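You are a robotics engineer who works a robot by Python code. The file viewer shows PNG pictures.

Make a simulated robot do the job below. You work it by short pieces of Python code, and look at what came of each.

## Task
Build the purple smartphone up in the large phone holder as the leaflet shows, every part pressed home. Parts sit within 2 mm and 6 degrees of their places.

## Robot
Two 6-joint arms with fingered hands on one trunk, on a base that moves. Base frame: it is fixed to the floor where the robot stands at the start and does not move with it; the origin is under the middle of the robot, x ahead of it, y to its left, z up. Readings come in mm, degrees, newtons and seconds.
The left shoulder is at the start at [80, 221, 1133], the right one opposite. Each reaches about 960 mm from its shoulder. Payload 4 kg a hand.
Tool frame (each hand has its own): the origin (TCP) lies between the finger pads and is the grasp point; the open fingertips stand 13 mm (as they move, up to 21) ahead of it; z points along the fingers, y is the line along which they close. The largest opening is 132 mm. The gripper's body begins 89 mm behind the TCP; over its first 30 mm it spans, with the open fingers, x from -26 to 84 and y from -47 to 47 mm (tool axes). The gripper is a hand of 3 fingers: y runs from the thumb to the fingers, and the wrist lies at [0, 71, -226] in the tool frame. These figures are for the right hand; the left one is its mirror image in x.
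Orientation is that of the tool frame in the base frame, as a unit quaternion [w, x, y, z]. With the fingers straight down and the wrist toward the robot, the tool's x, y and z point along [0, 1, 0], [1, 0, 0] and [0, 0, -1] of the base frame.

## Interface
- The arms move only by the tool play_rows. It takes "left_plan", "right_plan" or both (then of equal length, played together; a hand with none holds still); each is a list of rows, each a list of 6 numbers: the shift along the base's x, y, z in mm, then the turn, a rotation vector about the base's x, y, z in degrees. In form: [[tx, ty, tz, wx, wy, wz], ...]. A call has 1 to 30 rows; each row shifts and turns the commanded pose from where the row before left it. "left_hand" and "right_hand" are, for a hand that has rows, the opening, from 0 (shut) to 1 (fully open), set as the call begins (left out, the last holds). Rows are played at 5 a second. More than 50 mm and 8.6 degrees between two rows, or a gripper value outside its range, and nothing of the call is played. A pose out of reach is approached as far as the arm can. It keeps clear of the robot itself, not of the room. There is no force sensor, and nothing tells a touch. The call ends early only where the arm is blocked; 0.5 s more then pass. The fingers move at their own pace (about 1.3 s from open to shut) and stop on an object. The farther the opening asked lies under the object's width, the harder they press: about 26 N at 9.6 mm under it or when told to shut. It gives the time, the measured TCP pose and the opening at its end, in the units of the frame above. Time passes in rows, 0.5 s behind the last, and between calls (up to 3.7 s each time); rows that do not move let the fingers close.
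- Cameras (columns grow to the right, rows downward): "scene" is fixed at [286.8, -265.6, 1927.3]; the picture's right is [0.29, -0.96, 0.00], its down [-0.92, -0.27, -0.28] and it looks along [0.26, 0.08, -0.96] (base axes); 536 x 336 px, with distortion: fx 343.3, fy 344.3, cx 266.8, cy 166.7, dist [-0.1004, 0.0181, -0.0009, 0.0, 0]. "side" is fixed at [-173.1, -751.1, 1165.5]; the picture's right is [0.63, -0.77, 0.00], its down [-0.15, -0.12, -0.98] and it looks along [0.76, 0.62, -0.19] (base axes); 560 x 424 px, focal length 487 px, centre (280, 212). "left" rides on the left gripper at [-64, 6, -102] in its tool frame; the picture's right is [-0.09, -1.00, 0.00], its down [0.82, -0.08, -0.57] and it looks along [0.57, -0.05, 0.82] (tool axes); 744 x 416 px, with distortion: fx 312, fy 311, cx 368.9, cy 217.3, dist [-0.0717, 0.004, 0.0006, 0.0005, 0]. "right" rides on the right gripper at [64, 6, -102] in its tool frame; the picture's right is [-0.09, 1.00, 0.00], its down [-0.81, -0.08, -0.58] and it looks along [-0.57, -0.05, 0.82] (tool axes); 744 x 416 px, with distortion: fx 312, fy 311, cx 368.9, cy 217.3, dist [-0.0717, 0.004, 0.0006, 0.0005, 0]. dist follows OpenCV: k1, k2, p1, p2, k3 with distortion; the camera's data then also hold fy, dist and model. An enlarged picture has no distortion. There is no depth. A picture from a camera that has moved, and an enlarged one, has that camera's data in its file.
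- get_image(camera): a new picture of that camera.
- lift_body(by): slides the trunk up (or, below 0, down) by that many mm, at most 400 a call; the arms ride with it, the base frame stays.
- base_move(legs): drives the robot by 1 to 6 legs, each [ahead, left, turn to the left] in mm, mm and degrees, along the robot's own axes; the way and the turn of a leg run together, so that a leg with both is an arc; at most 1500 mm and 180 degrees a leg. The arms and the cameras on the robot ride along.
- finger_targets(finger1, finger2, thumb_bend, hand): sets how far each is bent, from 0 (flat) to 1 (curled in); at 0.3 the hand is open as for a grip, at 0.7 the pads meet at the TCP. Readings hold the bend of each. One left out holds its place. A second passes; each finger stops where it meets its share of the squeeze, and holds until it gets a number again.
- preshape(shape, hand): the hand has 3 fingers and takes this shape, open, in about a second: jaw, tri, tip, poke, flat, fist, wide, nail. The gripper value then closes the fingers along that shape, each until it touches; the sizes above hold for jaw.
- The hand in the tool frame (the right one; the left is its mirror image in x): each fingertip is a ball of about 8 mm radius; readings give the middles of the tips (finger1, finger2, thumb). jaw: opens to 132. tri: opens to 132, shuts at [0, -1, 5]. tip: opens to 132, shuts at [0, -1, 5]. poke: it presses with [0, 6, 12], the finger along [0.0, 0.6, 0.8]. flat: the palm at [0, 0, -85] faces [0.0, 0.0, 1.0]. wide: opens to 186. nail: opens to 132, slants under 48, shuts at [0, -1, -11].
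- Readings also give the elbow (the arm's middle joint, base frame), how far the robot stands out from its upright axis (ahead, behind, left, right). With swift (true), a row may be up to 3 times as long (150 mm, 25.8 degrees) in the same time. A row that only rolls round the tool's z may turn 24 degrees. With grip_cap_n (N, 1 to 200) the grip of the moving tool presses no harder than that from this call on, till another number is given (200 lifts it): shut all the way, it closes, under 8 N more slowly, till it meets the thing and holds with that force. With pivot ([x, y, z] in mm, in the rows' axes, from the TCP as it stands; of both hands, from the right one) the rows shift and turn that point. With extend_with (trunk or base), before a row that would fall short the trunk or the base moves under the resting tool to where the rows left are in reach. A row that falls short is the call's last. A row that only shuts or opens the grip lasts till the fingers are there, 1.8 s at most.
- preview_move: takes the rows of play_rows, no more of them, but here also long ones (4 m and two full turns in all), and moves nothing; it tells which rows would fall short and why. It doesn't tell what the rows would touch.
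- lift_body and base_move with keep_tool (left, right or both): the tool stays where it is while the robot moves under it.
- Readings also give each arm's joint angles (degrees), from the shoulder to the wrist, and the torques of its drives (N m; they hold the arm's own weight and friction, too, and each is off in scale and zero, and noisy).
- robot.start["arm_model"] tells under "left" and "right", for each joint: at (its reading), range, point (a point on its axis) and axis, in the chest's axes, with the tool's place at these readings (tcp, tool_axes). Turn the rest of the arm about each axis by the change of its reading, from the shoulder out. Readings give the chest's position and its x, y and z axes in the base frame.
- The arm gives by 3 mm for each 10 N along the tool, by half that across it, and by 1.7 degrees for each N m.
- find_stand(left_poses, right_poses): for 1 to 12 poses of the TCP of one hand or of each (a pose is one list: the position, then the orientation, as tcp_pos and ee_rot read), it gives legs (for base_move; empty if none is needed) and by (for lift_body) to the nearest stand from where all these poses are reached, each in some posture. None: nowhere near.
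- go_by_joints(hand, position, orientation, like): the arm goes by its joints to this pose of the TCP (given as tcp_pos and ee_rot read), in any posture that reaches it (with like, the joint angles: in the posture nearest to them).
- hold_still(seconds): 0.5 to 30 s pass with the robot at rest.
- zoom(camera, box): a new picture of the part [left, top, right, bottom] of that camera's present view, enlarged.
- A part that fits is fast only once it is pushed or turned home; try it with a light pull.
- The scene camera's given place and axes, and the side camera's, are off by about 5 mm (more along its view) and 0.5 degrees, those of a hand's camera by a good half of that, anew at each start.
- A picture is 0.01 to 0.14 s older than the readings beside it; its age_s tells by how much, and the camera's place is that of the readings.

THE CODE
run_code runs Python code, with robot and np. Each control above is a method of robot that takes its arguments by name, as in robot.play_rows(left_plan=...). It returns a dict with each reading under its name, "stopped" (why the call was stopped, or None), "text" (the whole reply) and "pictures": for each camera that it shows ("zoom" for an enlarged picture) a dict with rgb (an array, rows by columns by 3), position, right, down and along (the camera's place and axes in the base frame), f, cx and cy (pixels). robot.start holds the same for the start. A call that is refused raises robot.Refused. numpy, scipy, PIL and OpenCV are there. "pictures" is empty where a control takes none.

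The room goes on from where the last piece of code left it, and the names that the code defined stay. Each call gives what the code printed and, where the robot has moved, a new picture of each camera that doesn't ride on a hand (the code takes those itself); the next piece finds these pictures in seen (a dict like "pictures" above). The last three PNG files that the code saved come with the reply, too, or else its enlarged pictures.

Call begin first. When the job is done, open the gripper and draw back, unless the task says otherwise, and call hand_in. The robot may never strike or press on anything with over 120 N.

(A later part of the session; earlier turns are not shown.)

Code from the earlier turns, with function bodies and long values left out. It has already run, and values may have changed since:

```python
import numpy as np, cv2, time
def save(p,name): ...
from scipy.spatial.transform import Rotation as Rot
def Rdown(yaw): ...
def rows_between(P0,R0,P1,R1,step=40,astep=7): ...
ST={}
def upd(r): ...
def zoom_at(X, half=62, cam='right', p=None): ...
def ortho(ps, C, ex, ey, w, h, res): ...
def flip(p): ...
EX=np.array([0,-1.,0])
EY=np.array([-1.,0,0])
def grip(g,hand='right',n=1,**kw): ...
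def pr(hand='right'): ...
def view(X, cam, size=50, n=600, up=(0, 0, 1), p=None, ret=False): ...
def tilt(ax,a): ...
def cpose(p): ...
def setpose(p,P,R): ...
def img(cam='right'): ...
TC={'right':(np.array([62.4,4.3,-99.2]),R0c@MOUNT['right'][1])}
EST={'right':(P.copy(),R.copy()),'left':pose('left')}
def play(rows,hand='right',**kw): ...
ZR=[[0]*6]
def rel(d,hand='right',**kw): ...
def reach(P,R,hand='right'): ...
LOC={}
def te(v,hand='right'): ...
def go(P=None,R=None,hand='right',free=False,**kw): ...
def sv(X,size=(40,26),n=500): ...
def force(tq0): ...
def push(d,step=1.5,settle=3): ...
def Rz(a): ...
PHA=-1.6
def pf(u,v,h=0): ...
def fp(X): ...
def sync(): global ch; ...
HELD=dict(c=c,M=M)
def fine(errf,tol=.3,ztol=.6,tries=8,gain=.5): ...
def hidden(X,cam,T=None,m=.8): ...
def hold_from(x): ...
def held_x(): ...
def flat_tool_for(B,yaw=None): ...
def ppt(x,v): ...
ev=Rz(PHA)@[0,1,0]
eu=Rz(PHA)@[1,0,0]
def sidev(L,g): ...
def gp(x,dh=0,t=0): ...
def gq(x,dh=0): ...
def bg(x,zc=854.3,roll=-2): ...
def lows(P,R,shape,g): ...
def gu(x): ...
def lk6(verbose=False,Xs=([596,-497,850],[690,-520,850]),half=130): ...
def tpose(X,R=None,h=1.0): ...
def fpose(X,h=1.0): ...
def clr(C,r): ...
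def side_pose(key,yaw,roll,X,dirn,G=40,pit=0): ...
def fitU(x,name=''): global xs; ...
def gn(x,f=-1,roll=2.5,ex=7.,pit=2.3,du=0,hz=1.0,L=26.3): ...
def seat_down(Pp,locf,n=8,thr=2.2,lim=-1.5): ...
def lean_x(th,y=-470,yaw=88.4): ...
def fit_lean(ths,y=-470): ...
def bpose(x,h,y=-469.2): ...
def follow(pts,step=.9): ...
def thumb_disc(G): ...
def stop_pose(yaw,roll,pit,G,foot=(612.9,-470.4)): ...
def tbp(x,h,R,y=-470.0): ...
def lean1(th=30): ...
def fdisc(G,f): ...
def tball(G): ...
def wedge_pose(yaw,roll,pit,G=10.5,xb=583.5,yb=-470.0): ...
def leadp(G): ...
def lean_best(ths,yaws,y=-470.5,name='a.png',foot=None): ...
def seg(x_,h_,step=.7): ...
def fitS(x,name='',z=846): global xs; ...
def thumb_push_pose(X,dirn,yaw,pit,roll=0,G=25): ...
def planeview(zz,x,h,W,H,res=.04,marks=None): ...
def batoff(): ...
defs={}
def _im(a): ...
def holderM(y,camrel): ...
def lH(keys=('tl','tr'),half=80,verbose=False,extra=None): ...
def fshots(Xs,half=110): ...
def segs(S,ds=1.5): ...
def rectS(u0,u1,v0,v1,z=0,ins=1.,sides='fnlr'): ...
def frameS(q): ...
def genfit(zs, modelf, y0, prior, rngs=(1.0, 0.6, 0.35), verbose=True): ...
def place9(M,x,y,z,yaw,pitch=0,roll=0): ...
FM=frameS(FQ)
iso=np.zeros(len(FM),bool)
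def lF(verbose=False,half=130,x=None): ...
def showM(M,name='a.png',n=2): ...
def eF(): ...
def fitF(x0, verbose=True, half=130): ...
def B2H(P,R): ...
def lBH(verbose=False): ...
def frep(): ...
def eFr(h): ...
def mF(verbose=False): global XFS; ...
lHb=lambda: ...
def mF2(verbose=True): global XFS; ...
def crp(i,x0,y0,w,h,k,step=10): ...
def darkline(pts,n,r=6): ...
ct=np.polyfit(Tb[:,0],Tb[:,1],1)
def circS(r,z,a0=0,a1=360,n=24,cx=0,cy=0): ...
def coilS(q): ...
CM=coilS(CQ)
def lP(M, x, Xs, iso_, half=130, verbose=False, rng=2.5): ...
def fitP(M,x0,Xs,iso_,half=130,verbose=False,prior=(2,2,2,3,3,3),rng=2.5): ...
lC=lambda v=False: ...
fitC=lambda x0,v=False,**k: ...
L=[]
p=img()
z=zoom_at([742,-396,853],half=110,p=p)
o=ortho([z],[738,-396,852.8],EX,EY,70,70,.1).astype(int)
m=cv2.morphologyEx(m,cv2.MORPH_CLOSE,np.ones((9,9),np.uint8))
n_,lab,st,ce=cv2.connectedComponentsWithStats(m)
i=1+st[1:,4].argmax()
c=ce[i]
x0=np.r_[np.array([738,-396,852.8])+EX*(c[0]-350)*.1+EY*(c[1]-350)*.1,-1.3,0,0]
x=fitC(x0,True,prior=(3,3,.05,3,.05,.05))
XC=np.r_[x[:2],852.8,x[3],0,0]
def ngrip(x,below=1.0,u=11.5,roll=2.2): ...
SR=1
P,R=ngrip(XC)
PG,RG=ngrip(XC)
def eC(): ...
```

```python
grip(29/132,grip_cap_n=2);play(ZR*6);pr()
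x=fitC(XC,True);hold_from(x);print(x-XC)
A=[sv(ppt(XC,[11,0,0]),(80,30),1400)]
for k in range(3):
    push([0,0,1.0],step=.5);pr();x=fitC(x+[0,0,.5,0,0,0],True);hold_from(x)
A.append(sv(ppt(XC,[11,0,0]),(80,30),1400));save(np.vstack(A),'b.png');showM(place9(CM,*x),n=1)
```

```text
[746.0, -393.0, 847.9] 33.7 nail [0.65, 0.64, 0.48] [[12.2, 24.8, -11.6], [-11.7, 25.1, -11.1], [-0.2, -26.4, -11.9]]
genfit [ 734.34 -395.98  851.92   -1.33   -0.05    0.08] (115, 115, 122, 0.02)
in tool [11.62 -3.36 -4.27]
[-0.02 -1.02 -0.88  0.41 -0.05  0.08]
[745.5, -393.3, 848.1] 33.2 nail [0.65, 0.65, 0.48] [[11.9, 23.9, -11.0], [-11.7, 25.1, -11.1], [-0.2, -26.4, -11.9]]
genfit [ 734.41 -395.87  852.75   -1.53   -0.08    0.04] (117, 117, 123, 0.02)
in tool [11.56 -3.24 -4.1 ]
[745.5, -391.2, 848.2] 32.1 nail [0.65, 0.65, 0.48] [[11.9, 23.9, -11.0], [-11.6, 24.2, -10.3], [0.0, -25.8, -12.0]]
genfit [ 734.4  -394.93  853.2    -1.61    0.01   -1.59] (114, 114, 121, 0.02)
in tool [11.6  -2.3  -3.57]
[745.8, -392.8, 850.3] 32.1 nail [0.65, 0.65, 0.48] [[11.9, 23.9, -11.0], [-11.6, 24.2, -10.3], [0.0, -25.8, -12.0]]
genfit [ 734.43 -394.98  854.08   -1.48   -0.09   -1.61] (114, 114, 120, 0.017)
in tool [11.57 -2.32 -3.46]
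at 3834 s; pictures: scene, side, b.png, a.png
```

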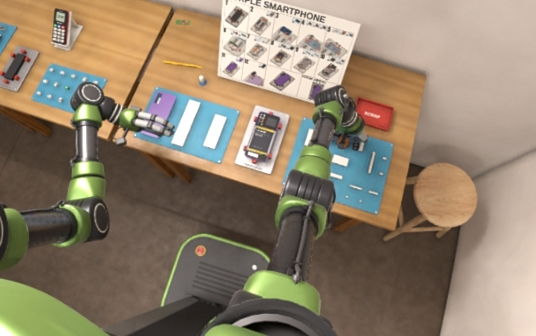

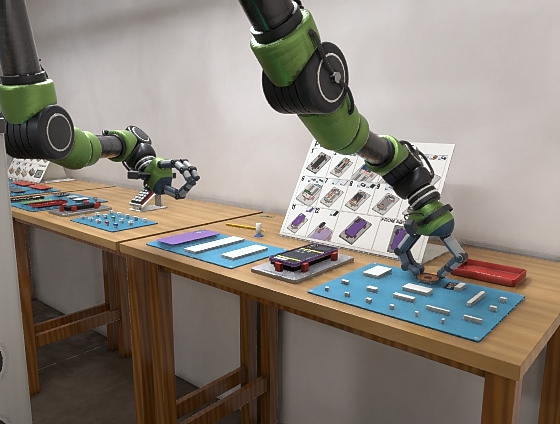

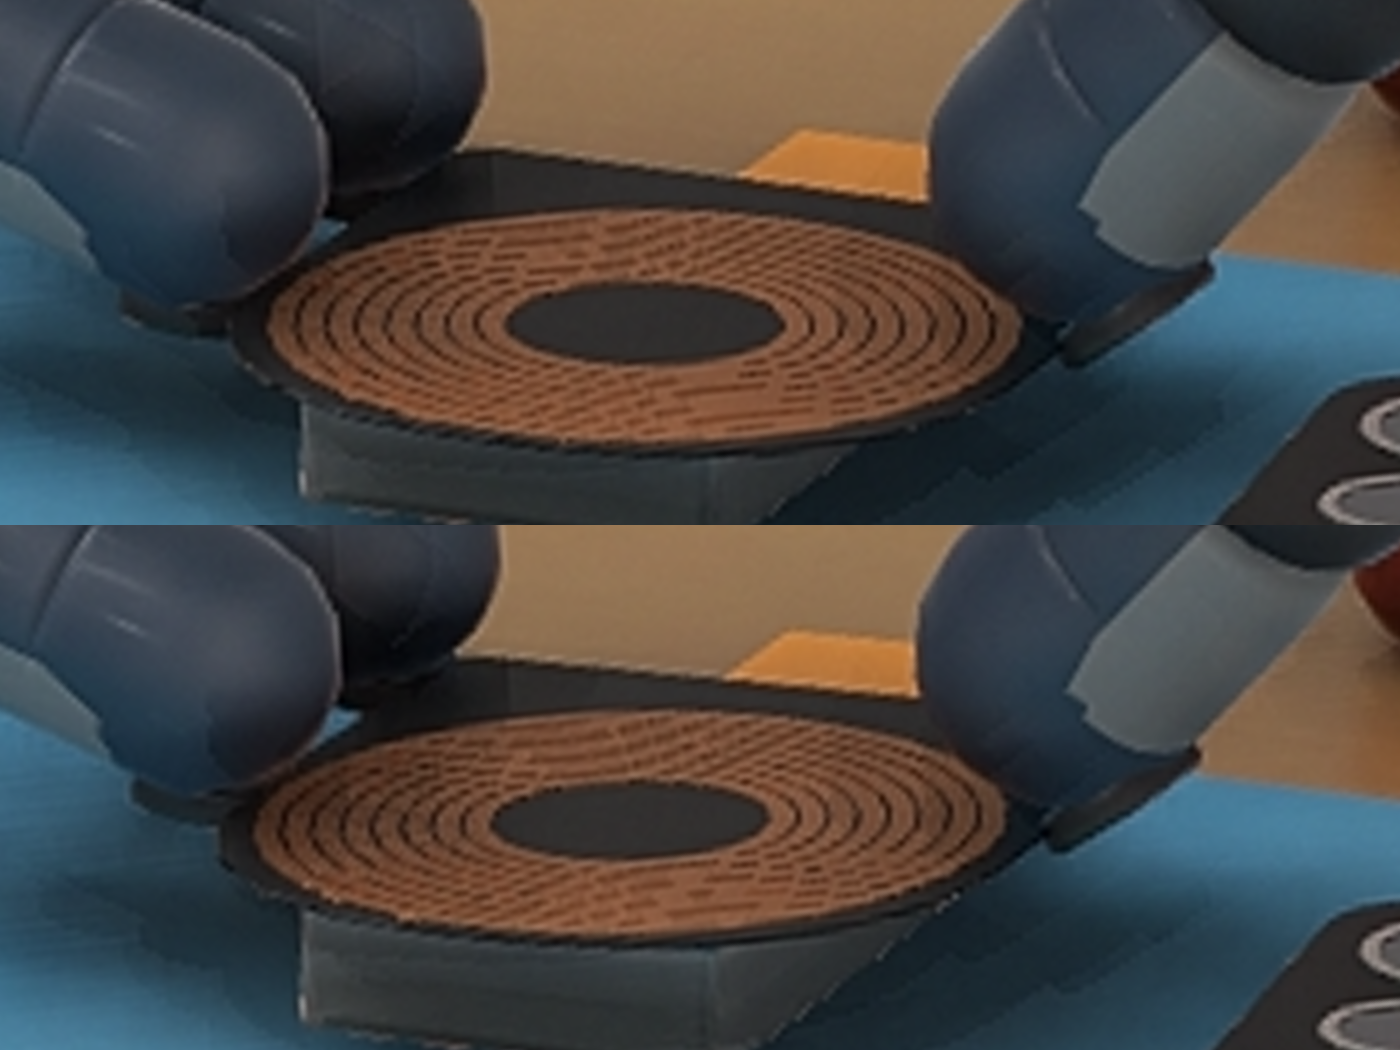

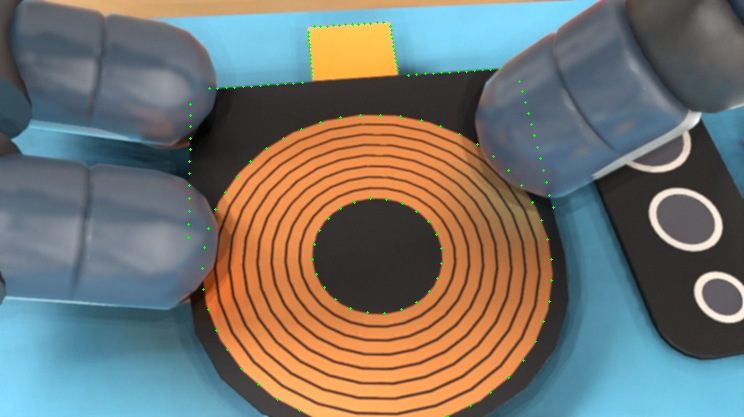

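```python
push([0,0,3.0],step=.75);pr();x=fitC(held_x(),True);hold_from(x)
play(ZR*25);pr();x=fitC(held_x(),True);hold_from(x)
save(sv(ppt(XC,[11,0,3]),(80,30),1400),'b.png');showM(place9(CM,*x),n=1)
```

```text
[745.5, -393.1, 852.9] 32.1 nail [0.65, 0.65, 0.48] [[11.9, 23.9, -11.0], [-11.6, 24.2, -10.3], [0.0, -25.8, -12.0]]
genfit [ 734.42 -394.94  857.03   -1.65   -0.19   -1.67] (112, 112, 119, 0.015)
in tool [11.58 -2.32 -3.41]
[745.4, -393.2, 852.8] 32.1 nail [0.65, 0.65, 0.48] [[11.9, 23.9, -11.0], [-11.6, 24.2, -10.3], [0.0, -25.8, -12.0]]
genfit [ 734.42 -394.93  857.02   -1.66   -0.21   -1.65] (113, 113, 120, 0.021)
in tool [11.58 -2.32 -3.4 ]
at 3840 s; pictures: scene, side, b.png, a.png
```

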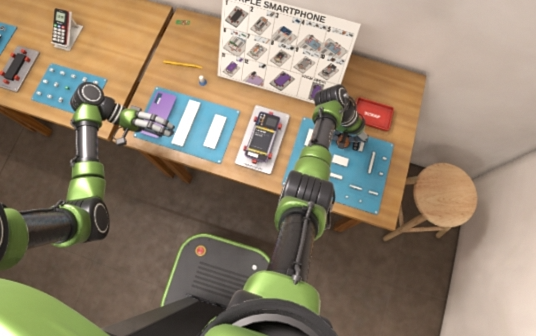

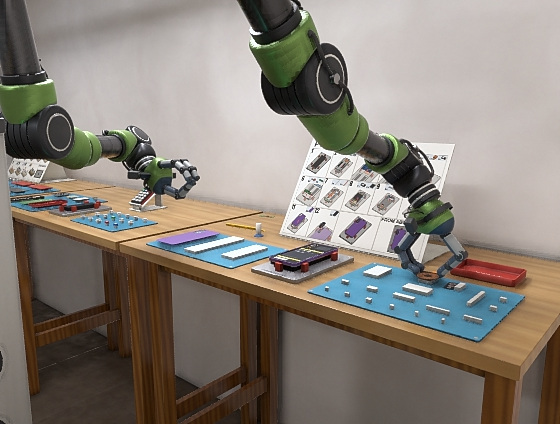

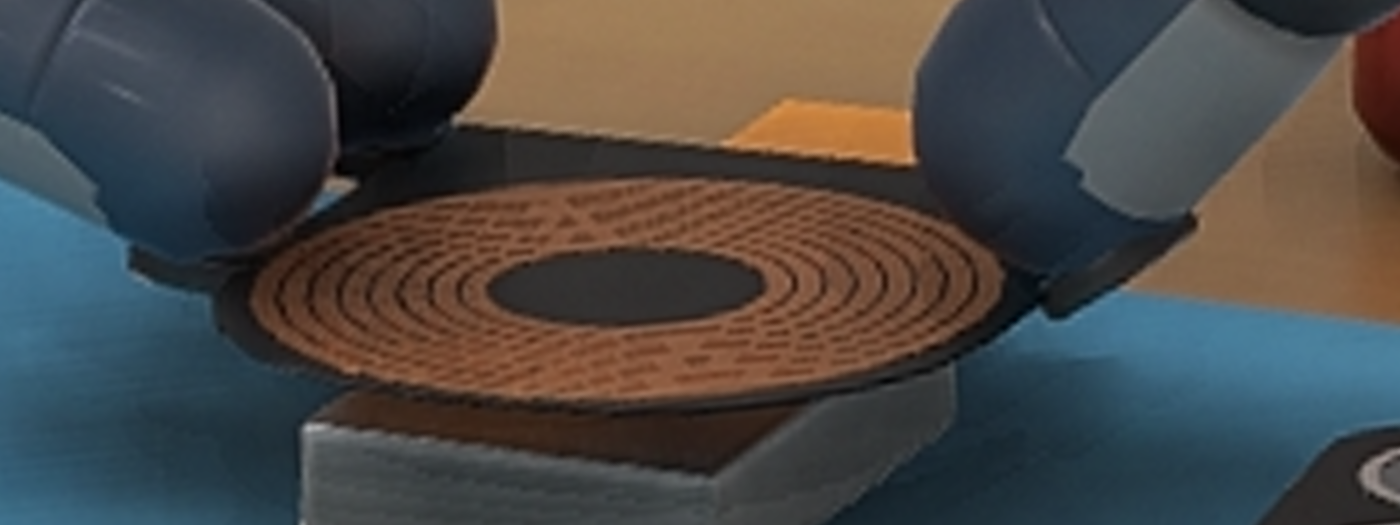

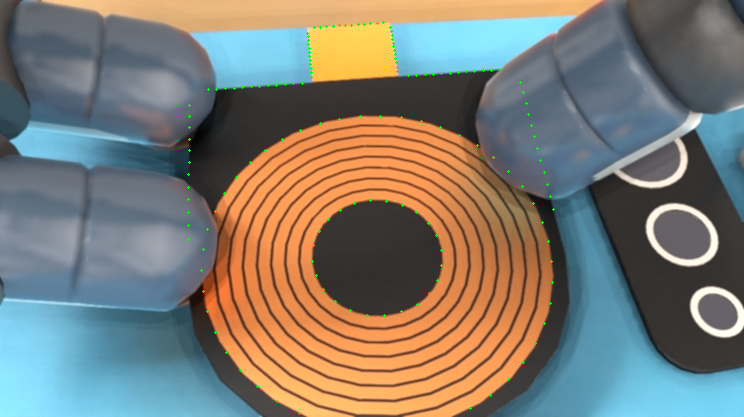

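```python
rel([0,0,30],step=6,settle=0)
BC=pf(-10.8,0,5.15)
P,R=flat_tool_for(BC+[0,0,16]);print(reach(P,R)[0]);go(P,R,step=18);pr()
XFS=np.r_[pf(-.41,-.06,6.28),PHA,0,0]
FMt=FM[(FM[:,0]>-5)];isot=iso[(FM[:,0]>-5)]
lFr=lambda v=False,rng=2.5: lP(FMt,XFS,[[58,0,0]],isot,150,v,rng)
lH(verbose=True);a=EST['right'][0].copy();lFr(True);print(EST['right'][0]-a);showM(place9(FMt,*XFS),n=1)
x=fitC(held_x(),True);hold_from(x)
def crep():
    x=held_x();print('coil uvh',(fp(x[:3])-fp(BC)).round(2),'yaw',round(x[3]-PHA,2),x[4:].round(2));return x
crep();save(flip(LOC['p']),'b.png')
```

```text
13.183753673834218
[674.1, -133.1, 884.0] 32.0 nail [0.65, 0.65, 0.48] [[11.9, 23.9, -11.0], [-11.6, 24.2, -10.3], [0.0, -25.8, -12.0]]
loc_edges [ 0.38  1.07 -0.73 -0.01 -0.    0.02] (48, 49, 0.006)
loc_edges [ 0.02 -0.01 -0.02  0.    0.   -0.  ] (118, 124, 0.024)
[-0.05 -0.13 -0.09]
genfit [ 663.47 -133.85  887.94   -2.29    3.51   -0.56] (69, 77, 120, 0.033)
in tool [10.6  -1.95 -4.77]
coil uvh [ 1.43  1.39 16.59] yaw -0.71 [ 3.51 -0.56]
at 3847 s; pictures: scene, side, a.png, b.png
```

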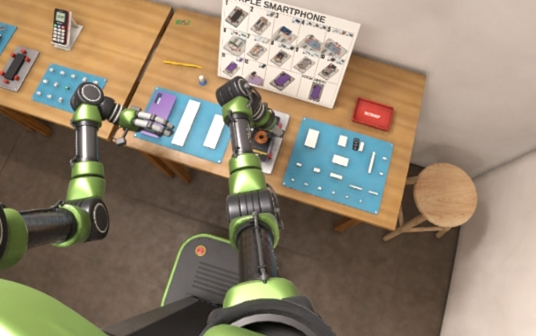

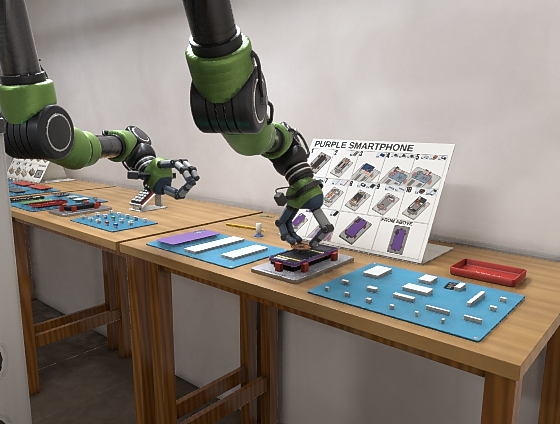

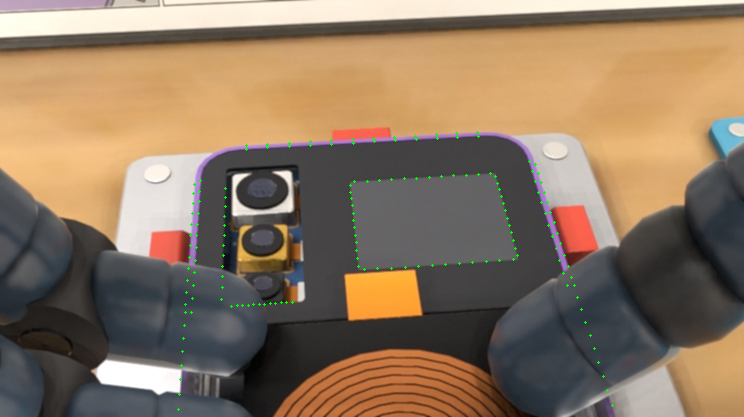

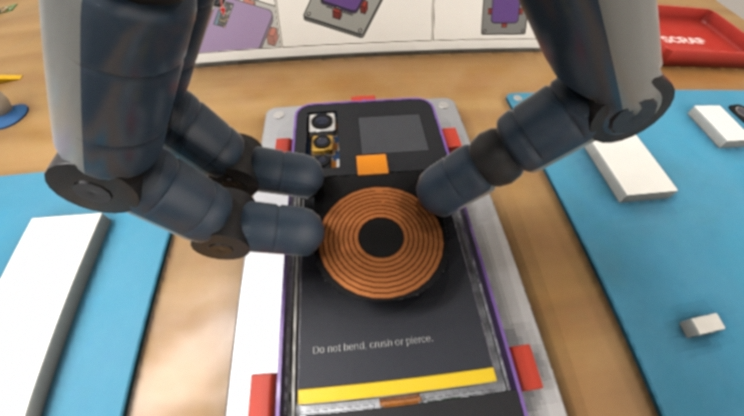

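```python
HELD.update(c=np.array([11.58,-2.32,-3.4]),M=RG.T@Rz(-1.66)@Rot.from_rotvec([-1.65,-.2,0],degrees=True).as_matrix())
keep=np.r_[0:72,72+24:72+60];CM2=CM[keep];ciso2=np.zeros(len(CM2),bool);ciso2[72:]=True
def fitC2(x0,v=False,rng=1.,prior=(1.5,1.5,1,3,1.5,1.5)):
    p=img();P0,R0=cpose(p);t,Rt=TC['right'];EST['right']=(EST['right'][0],R0@Rt.T);Pe=te(t)
    zs=[setpose(zoom_at(ppt(x0,[7,0,0]),half=135,p=setpose(p,Pe,R0)),Pe,R0)];vis=~hidden(place9(CM2,*x0)[:,:3],Pe,m=1.5)
    # copper and tab against the rest: use a redness picture so that the dark turns do not count
    z=dict(zs[0]);I=z['rgb'].astype(np.float32);r=np.clip(I[...,0]-I[...,2],0,255);r=cv2.morphologyEx(r,cv2.MORPH_CLOSE,cv2.getStructuringElement(cv2.MORPH_ELLIPSE,(7,7)));z['rgb']=np.dstack([r]*3).astype(np.uint8)
    x=genfit([z],lambda y:place9(CM2[vis],*y),x0,prior,rngs=(rng*2,rng,.5,.35),verbose=v);LOC.update(p=p,z=zs,cam=(Pe,R0));return x
x=fitC2(held_x(),True);hold_from(x);crep();showM(place9(CM2,*x),n=1)
```

```text
genfit [ 662.51 -134.15  886.62   -1.65   -0.03    0.06] (93, 93, 98, 0.024)
in tool [11.55 -2.28 -3.45]
coil uvh [ 0.47  1.06 15.27] yaw -0.05 [-0.03  0.06]
at 3847 s; pictures: a.png
```

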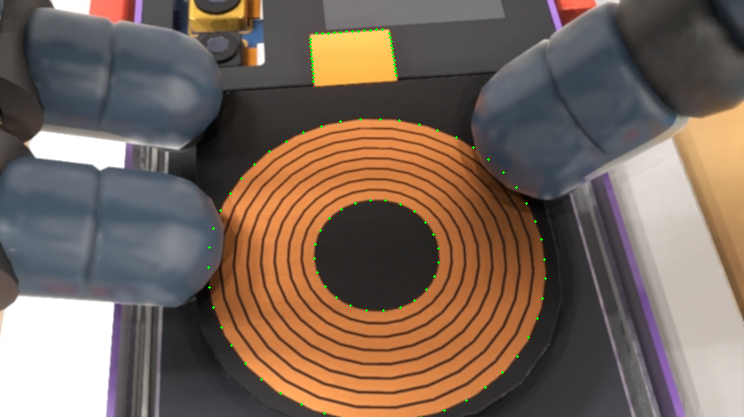

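```python
def eCo(h):
    def f():
        lFr(rng=1.5);return BC+[0,0,h]-held_x()[:3]
    return f
P,R=flat_tool_for(BC+[0,0,7]);go(P,R,step=3);lFr(True);crep()
fine(eCo(4.5),tol=.3,ztol=.5,tries=5,gain=.6)
fine(eCo(2.8),tol=.25,ztol=.35,tries=7,gain=.55)
x=fitC2(held_x(),True);hold_from(x);crep()
save(sv(BC+eu*11+[0,0,3],(90,34),1400),'b.png');showM(place9(CM2,*x),n=1)
```

```text
loc_edges [ 0.01 -0.01 -0.01 -0.   -0.    0.  ] (130, 137, 0.027)
coil uvh [ 0.29 -0.05  7.24] yaw -0.08 [-0.03  0.13]
  e [-0.3   0.05 -2.7 ];  e [ 0.13  0.26 -1.16];  e [ 0.06 -0.13 -0.31]; ok
  e [ 0.07 -0.15 -2.02];  e [-0.39  0.25 -1.23];  e [-0.38  0.21 -1.24];  e [0.39 0.07 0.27];  e [-0.03 -0.22  0.23]; ok
genfit [ 662.05 -134.98  873.87   -1.64   -0.19    0.09] (85, 87, 98, 0.027)
in tool [11.53 -2.28 -3.4 ]
coil uvh [0.04 0.22 2.52] yaw -0.04 [-0.19  0.09]
at 3853 s; pictures: scene, side, b.png, a.png
```

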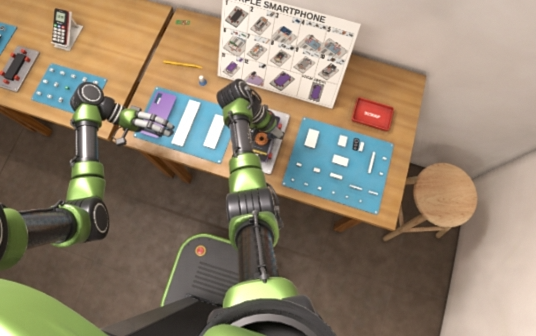

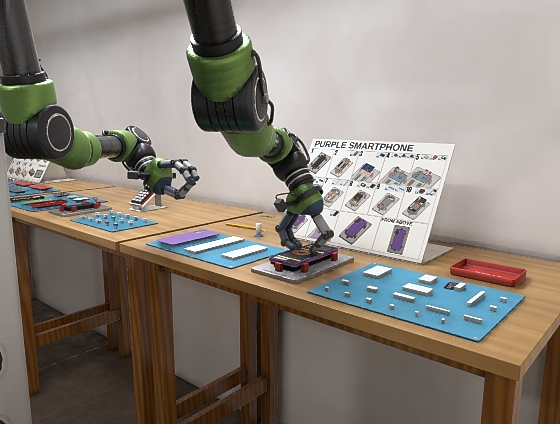

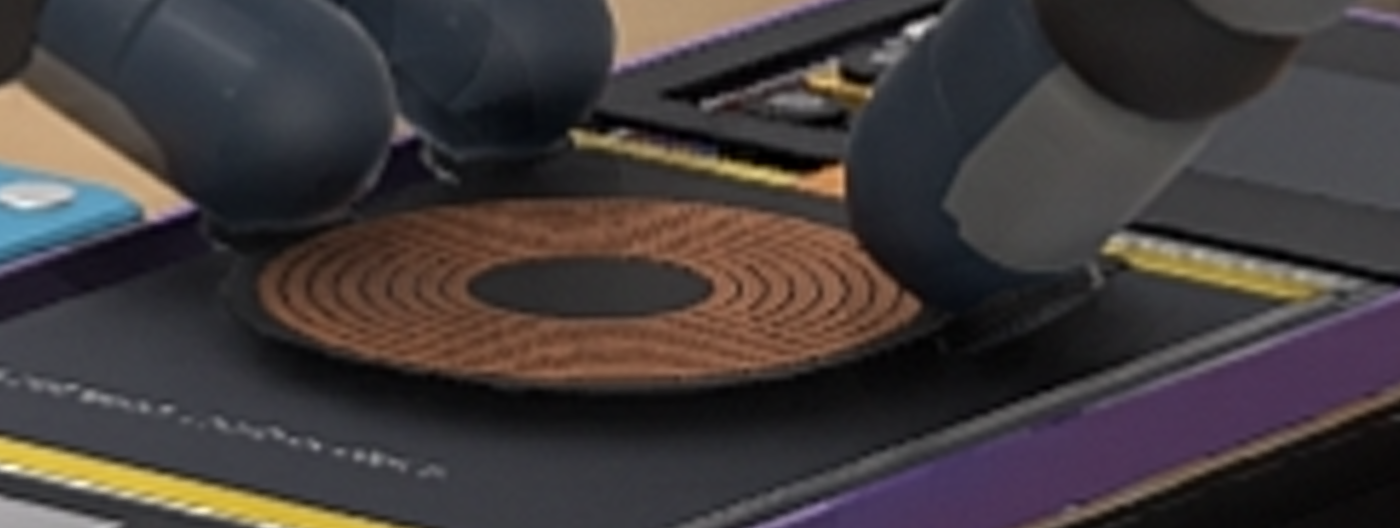

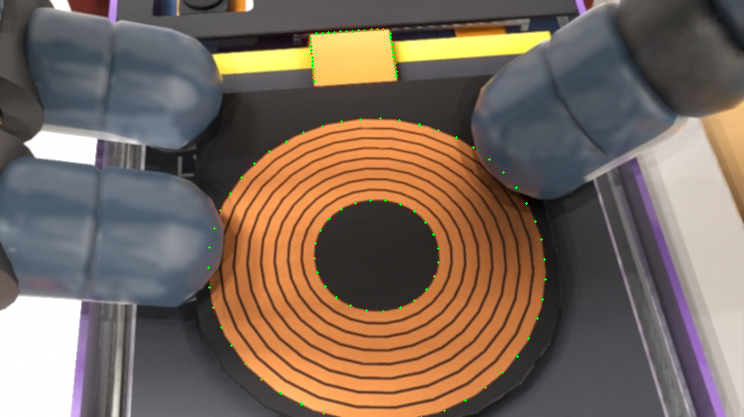

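```python
grip(40/132);play(ZR*2);pr();lFr(rng=1.5);XC=fitC2(np.r_[BC,PHA,0,0],True,rng=1.2);print(fp(XC[:3])-fp(BC))
push([0,0,12],step=3);grip(.6);lFr(True)
def mC(v=False,rng=1.):
    global XC
    XC=fitC2(XC,v,rng);print('coil uvh',fp(XC[:3]).round(2),'yaw',round(XC[3]-PHA,2),XC[4:].round(2))
mC(True);showM(place9(CM2,*XC),n=1);save(flip(LOC['p']),'b.png')
```

```text
[673.2, -134.3, 870.5] 40.7 nail [0.62, 0.62, 0.48] [[12.2, 27.9, -10.6], [-12.2, 28.6, -10.5], [-0.4, -29.0, -11.7]]
genfit [ 660.46 -135.14  872.61   -0.24   -1.46    7.16] (27, 35, 108, 0.059)
[-1.54  0.02  1.26]
loc_edges [-0.08 -0.01  0.04 -0.    0.    0.01] (158, 170, 0.034)
genfit [ 658.87 -133.76  874.86    3.46   -2.06    7.19] (36, 44, 108, 0.055)
coil uvh [-13.98   1.35   8.66] yaw 5.06 [-2.06  7.19]
at 3858 s; pictures: scene, side, a.png, b.png
```

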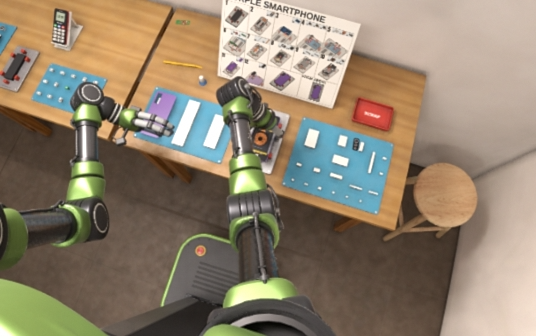

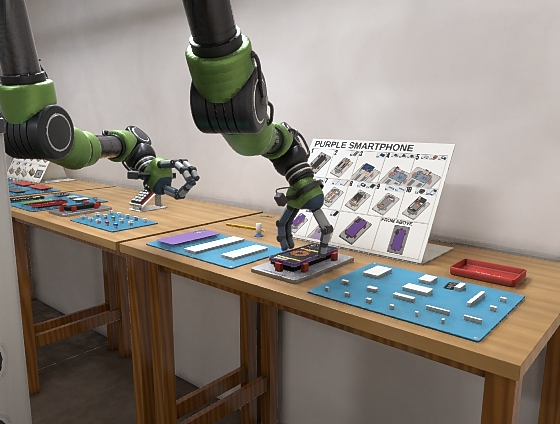

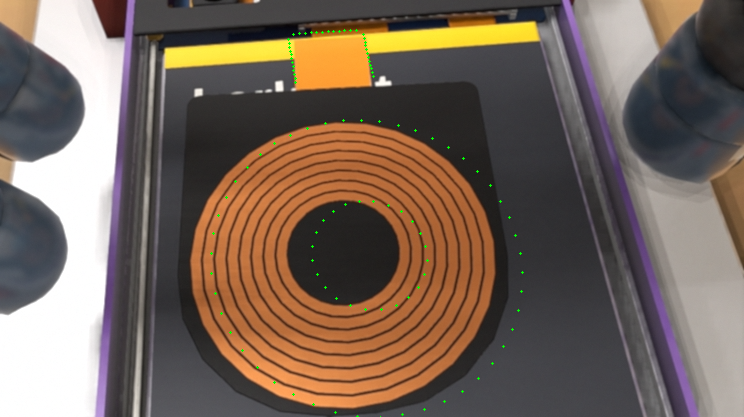

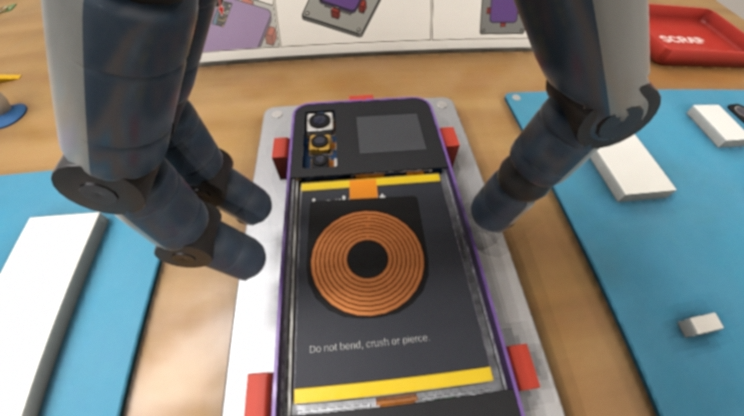

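```python
XC=np.r_[pf(-10.8,4.7,5.15),PHA,0,0]
XC=fitC2(XC,True,rng=1.,prior=(2,2,.3,3,.1,.1));print(fp(XC[:3]),XC[3]-PHA);showM(place9(CM2,*XC),n=1)
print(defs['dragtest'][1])
rel([0,0,12],step=4);upd(robot.preshape(shape='jaw',hand='right'));grip(1,grip_cap_n=200);pr()
RD=Rdown(88.4)@tilt('x',4);TB=np.array([0,-75,4.]);Pd=XC[:3]+[0,0,8.7]-RD@TB;print(Pd,reach(Pd,RD)[0],Pd+RD@[0,74,5])
```

```text
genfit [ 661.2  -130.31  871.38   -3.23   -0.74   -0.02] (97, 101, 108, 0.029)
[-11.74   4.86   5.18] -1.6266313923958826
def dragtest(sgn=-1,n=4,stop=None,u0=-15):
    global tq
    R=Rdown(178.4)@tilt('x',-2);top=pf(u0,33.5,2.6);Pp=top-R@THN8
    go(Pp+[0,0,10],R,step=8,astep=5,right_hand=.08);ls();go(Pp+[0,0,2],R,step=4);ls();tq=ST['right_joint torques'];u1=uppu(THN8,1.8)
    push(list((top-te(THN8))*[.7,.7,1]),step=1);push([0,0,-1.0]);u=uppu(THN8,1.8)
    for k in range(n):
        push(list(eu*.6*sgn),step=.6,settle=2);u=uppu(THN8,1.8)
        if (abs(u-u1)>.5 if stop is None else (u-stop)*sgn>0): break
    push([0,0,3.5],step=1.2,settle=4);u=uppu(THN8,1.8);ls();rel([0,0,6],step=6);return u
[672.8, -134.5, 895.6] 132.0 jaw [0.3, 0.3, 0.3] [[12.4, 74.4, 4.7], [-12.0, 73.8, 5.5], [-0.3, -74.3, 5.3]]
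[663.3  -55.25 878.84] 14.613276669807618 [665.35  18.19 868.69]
at 3860 s; pictures: scene, side, a.png
```

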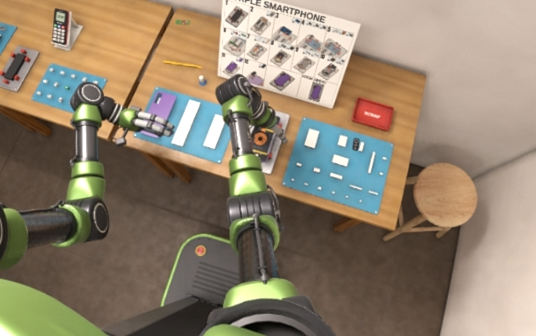

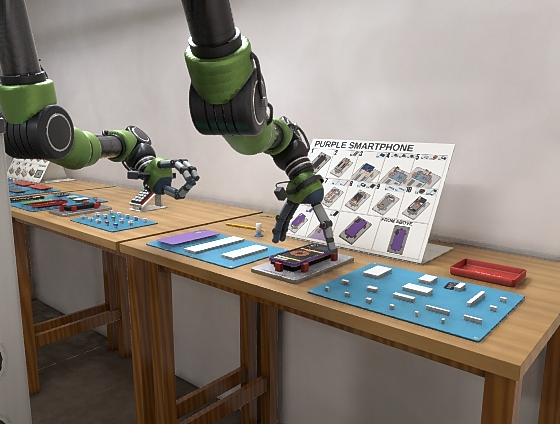

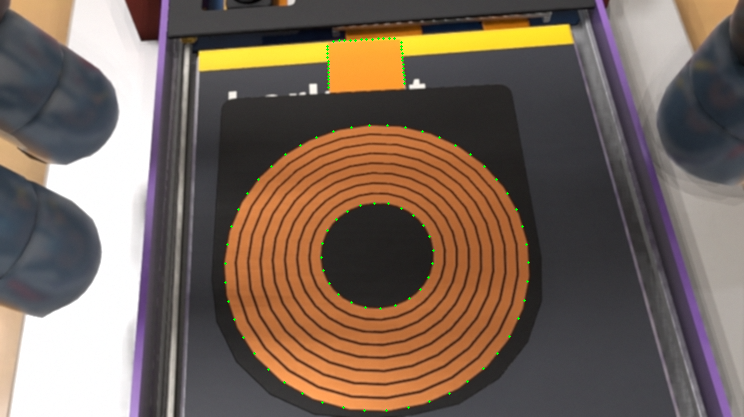

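```python
go(EST['left'][0]+[0,70,0],None,'left')
TB=np.array([0,-74.8,4.3]);ct=ppt(XC,[3,0,0]);Pd=ct+[0,0,8.7]-RD@TB
go(Pd+[0,0,16],RD,step=15);lH(('tl','bl'),80,True);go(Pd+[0,0,6],RD,step=4);lH(('tl','bl'),80,True);a=EST['right'][0].copy();lFr(True);print(EST['right'][0]-a,te(TB)-ct)
mC(True);showM(place9(CM2,*XC),n=1);save(flip(LOC['p']),'b.png');save(sv(ct+[0,0,5],(70,30),1200),'c.png')
```

```text
Traceback (most recent call last):
  File "code697", line 1, in <module>
    go(EST['left'][0]+[0,70,0],None,'left')
    ~~^^^^^^^^^^^^^^^^^^^^^^^^^^^^^^^^^^^^^
  File "code57", line 4, in go
    r=_go(P,R,hand,**kw)
  File "code39", line 13, in go
    if m<.7: raise Exception('out of reach %s %s %s'%(t,m,q.round(0)))
             ^^^^^^^^^^^^^^^^^^^^^^^^^^^^^^^^^^^^^^^^^^^^^^^^^^^^^^^^^
Exception: out of reach 1 0.1457600440543274 [  34.   11.    0.   77.   43. -115. -115.]
at 3860 s; pictures: none, as the robot has not moved
```

```python
TB=np.array([0,-74.8,4.3]);ct=ppt(XC,[3,0,0]);Pd=ct+[0,0,8.7]-RD@TB
P0,R0=EST['right'];rows=rows_between(P0,R0,Pd+[0,0,16],RD,30,6)+[[0,0,-18,0,0,0]]
t=robot.preview_move(right_plan=[[float(v) for v in r] for r in rows])['text'];print(t[:400]);print(ST['left_tcp_pos'],ST['left_joint angles'])
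if 'short' not in t.lower() or 'no row' in t.lower():
    go(Pd+[0,0,16],RD,step=15);lH(('tl','bl'),80,True);go(Pd+[0,0,6],RD,step=4);lH(('tl','bl'),80,True);a=EST['right'][0].copy();lFr(True);print(EST['right'][0]-a,te(TB)-ct)
    mC(True);showM(place9(CM2,*XC),n=1);save(sv(ct+[0,0,5],(70,30),1200),'c.png')
save(flip(img()),'b.png')
```

```text
every row is in reach
right fingertips at the last pose, as now bent (base frame): [[656.0, 18.0, 867.0], [680.0, 17.0, 867.0], [664.0, -131.0, 879.0]]
[557.3, 104.0, 1024.9] [26.5, 4.9, 0.0, 84.7, 46.3, -110.6, -107.2]
loc_edges [-0.39  0.01  0.88 -0.   -0.   -0.  ] (42, 48, 0.025)
loc_edges [-0.15  0.   -0.27  0.    0.01 -0.  ] (36, 48, 0.021)
loc_edges [-0.21  0.27  0.26 -0.01  0.01 -0.  ] (92, 161, 0.041)
[ 0.14  0.95 -0.15] [ 0.57  0.94 14.27]
genfit [ 661.22 -130.76  871.62   -2.5    -0.63   -0.24] (77, 80, 89, 0.039)
coil uvh [-11.71   4.42   5.42] yaw -0.9 [-0.63 -0.24]
at 3863 s; pictures: scene, side, a.png, c.png, b.png
```

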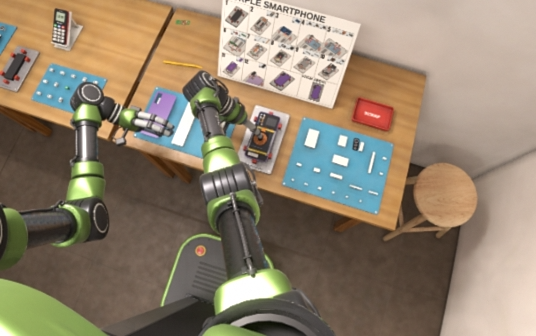

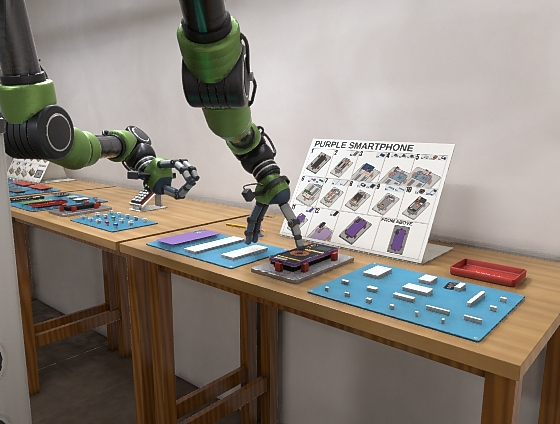

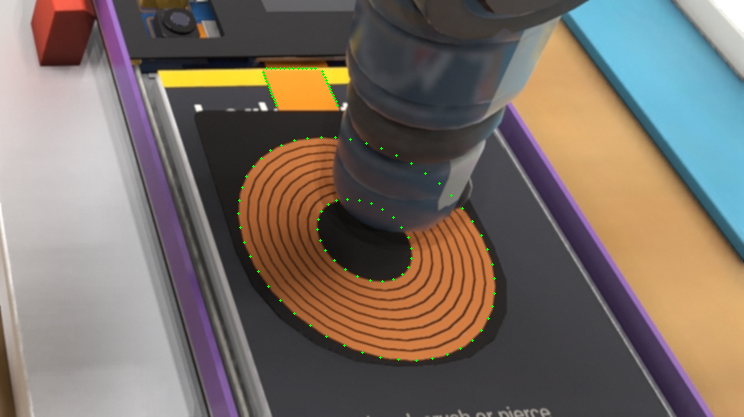

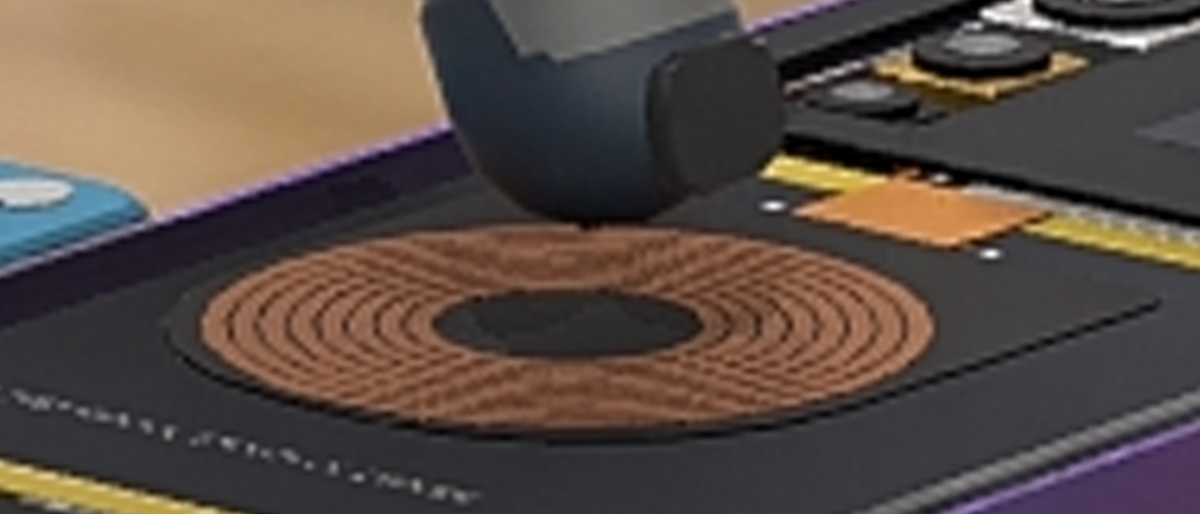

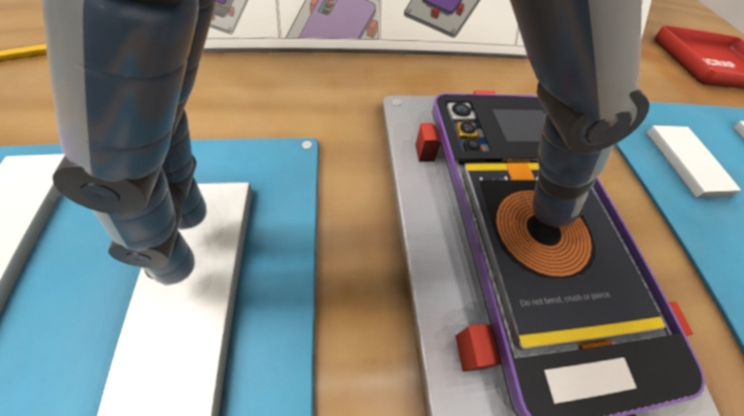

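```python
def mC(v=False,rng=.8):
    global XC
    XC=fitC2(np.r_[XC[:2],BC[2],XC[3],0,0],v,rng,prior=(2,2,.01,3,.01,.01));print('coil uv',fp(XC[:3])[:2].round(2),'yaw',round(XC[3]-PHA,2),' thumb',(fp(te(TB))-fp(XC[:3])).round(2))
lFr(rng=1);mC();c0=fp(XC[:3])
push(list((ct+[0,0,10.2]-te(TB))),step=1.5);lFr(rng=1);mC();tq=ST['right_joint torques']
for k in range(6):
    push([0,0,-.6],step=.6);lFr(rng=1);mC();print('    F',round(force(tq),1))
    if te(TB)[2]-BC[2]<8.0: break
S0=sv(ct+[0,0,2],(70,30),1200)
push(list(-ev*2+eu*.35),step=1.);lFr(rng=1.5);mC(rng=1.2)
save(np.vstack([S0,sv(ct+[0,0,2],(70,30),1200)]),'c.png');showM(place9(CM2,*XC),n=1)
```

```text
coil uv [-11.95   4.57] yaw -1.45  thumb [ 3.6   1.23 13.99]
coil uv [-11.99   4.69] yaw -1.42  thumb [4.24 0.02 9.24]
coil uv [-12.     4.78] yaw -1.53  thumb [ 4.02 -0.47  8.07]
    F -0.4
coil uv [-11.81   4.18] yaw -1.68  thumb [3.78 0.08 8.8 ]
    F 0.3
coil uv [-11.63   4.66] yaw -1.39  thumb [3.83 0.24 8.37]
    F 2.0
coil uv [-11.72   4.5 ] yaw -1.41  thumb [3.79 0.18 8.28]
    F -0.4
coil uv [-11.88   4.88] yaw -1.25  thumb [ 3.99 -0.1   7.3 ]
    F 2.1
coil uv [-11.79   3.79] yaw -1.75  thumb [ 3.97 -0.9   7.07]
at 3871 s; pictures: scene, side, c.png, a.png
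```

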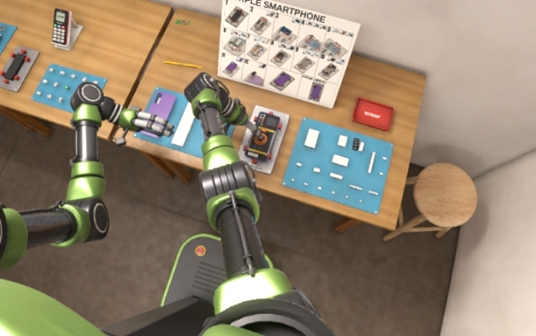

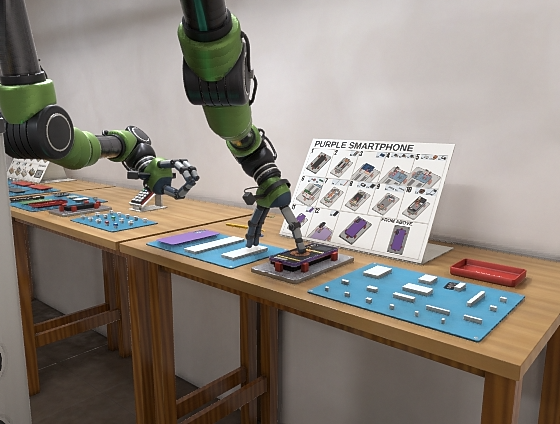

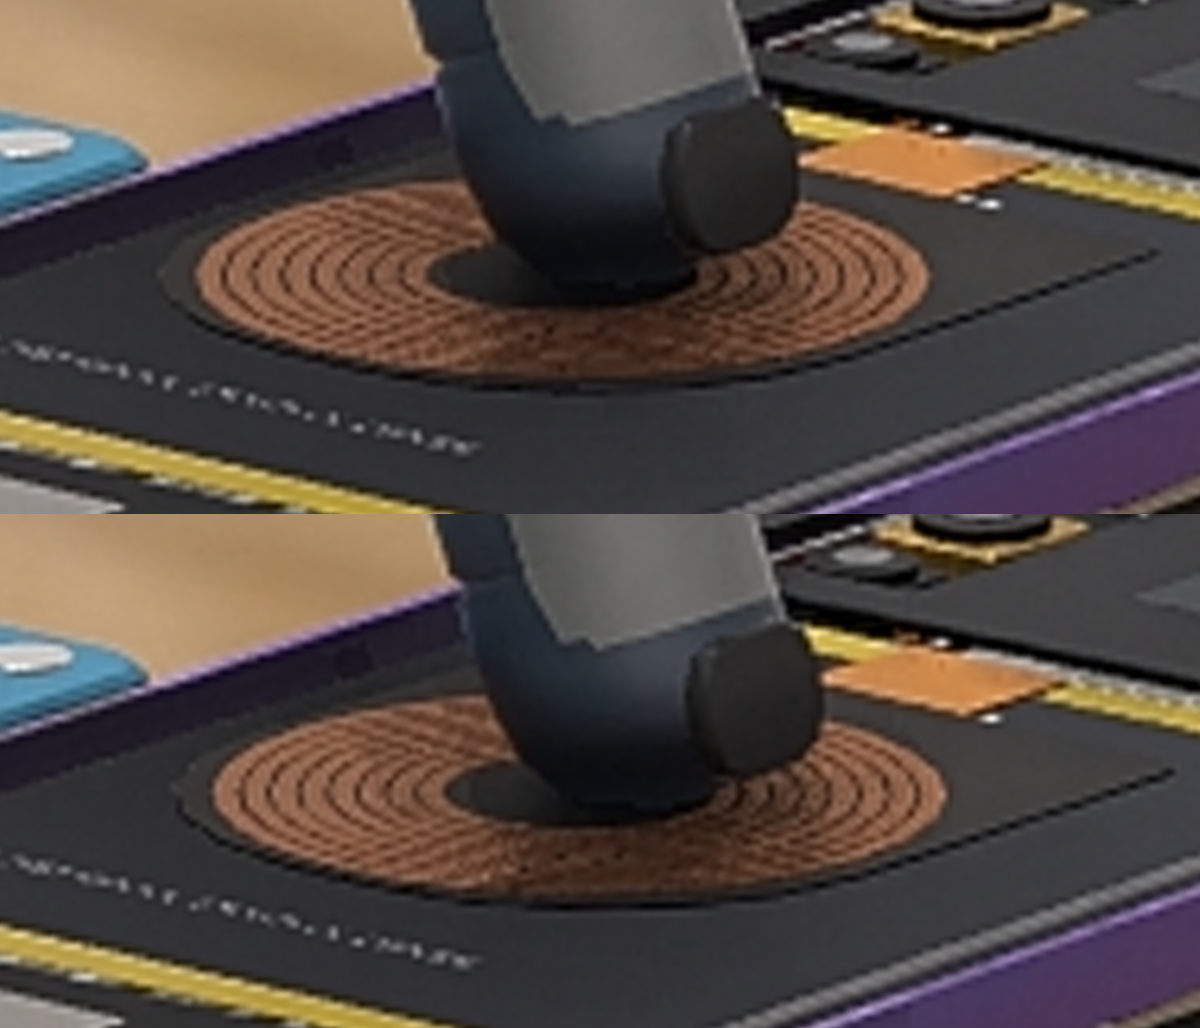

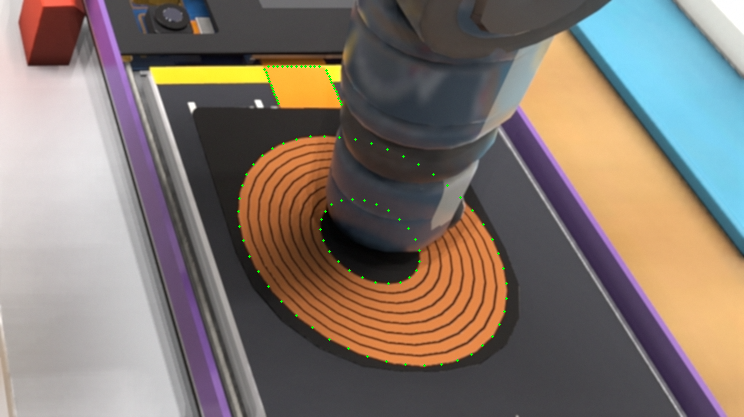

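```python
def cshift():
    o=sv(ct+[0,0,2],(70,30),1200).astype(int);m=((o[...,0]-o[...,2])>45)[230:340,:1010];xs=np.where(m.sum(0)>6)[0];return (xs.min()+xs.max())/2/17.14
s0=cshift();v0=3.7
for k in range(6):
    v=v0-(cshift()-s0)/.9;print('v by side',round(v,2))
    if v<.9: break
    d=min(2.,(v-.4)*1.3);push(list(-ev*d+eu*.2*d),step=1.);lFr(rng=1.5);XC[:3]-=ev*d*.6;mC(rng=1.2)
push([0,0,6],step=1.);rel([0,0,18],step=6)
go(pf(0,0,32),Rdown(88.4),step=15);lFr(True);mC(True,1.);showM(place9(CM2,*XC),n=1);save(flip(LOC['p']),'b.png')
```

```text
v by side 3.67
coil uv [-11.55   1.86] yaw -2.09  thumb [ 4.1  -0.73  6.99]
v by side 1.5
coil uv [-11.3    0.02] yaw -2.09  thumb [ 3.91 -0.87  6.87]
v by side -0.03
loc_edges [-0.04 -0.   -0.01 -0.   -0.    0.01] (158, 172, 0.038)
genfit [ 661.54 -135.07  871.84   -4.05   -0.     -0.  ] (93, 99, 108, 0.032)
coil uv [-11.26   0.11] yaw -2.45  thumb [ 11.09 -75.36  21.12]
at 3879 s; pictures: scene, side, a.png, b.png
```

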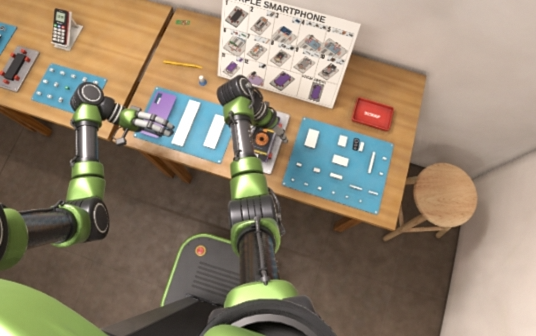

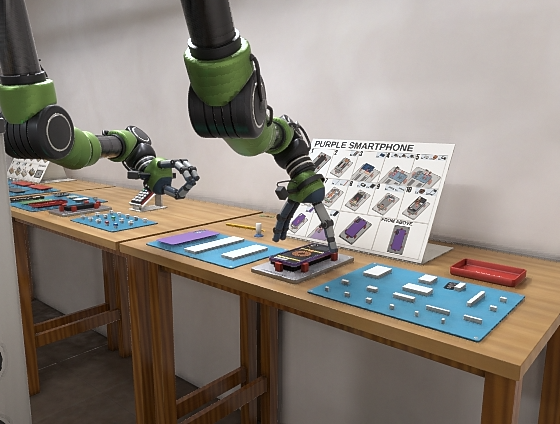

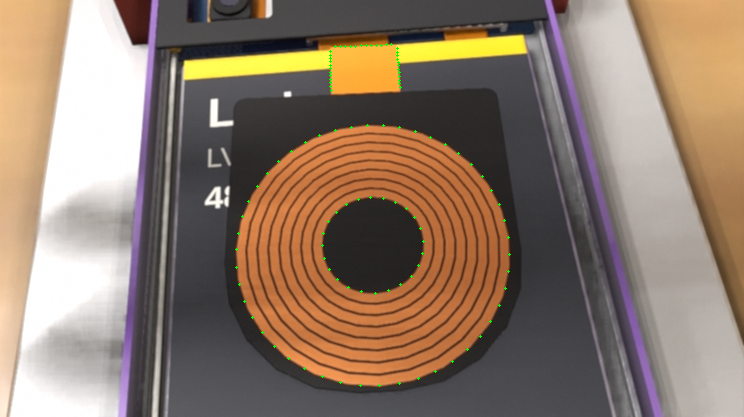

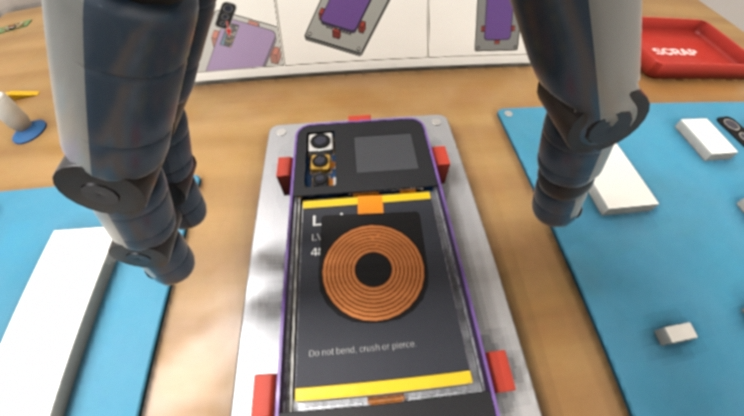

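```python
def thumb_on(ct,pen=1.2):
    global tq
    Pd=ct+[0,0,8.7]-RD@TB
    go(Pd+[0,0,16],RD,step=15);lH(('tl','bl'),80);go(Pd+[0,0,5],RD,step=4);lFr(rng=1.5)
    push(list((ct+[0,0,10.2]-te(TB))),step=1.5);lFr(rng=1);tq=ST['right_joint torques']
    for k in range(7):
        if te(TB)[2]-ct[2]<8.7-pen+.3: break
        push([0,0,-.6],step=.6);lFr(rng=1)
    print('thumb on',(te(TB)-ct).round(2),round(force(tq),1))
def back_look():
    push([0,0,6],step=1.);rel([0,0,18],step=6);go(pf(0,0,32),Rdown(88.4),step=15);lFr();mC(True,1.)
thumb_on(ppt(XC,[22,0,0]));mC()
for k in range(4):
    push(list(ev*.8),step=.8);lFr(rng=1.2);mC()
    if XC[3]-PHA>-.5 or fp(XC[:3])[1]>1.0: break
back_look();showM(place9(CM2,*XC),n=1)
```

```text
thumb on [-0.16 -0.57  6.71] -0.2
coil uv [-10.8   0.8] yaw -2.17  thumb [21.36 -2.21  7.2 ]
coil uv [-11.04   0.7 ] yaw -2.01  thumb [21.49 -1.07  7.89]
coil uv [-10.99   0.67] yaw -2.07  thumb [21.4  -0.38  7.73]
coil uv [-11.4   -0.16] yaw -1.96  thumb [21.32  0.53  7.34]
coil uv [-11.42  -0.2 ] yaw -1.28  thumb [21.7   1.6   7.51]
genfit [ 661.59 -135.04  871.83   -4.06   -0.     -0.  ] (95, 98, 108, 0.029)
coil uv [-11.22   0.14] yaw -2.46  thumb [ 11.12 -75.82  21.22]
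at 3900 s; pictures: scene, side, a.png
```

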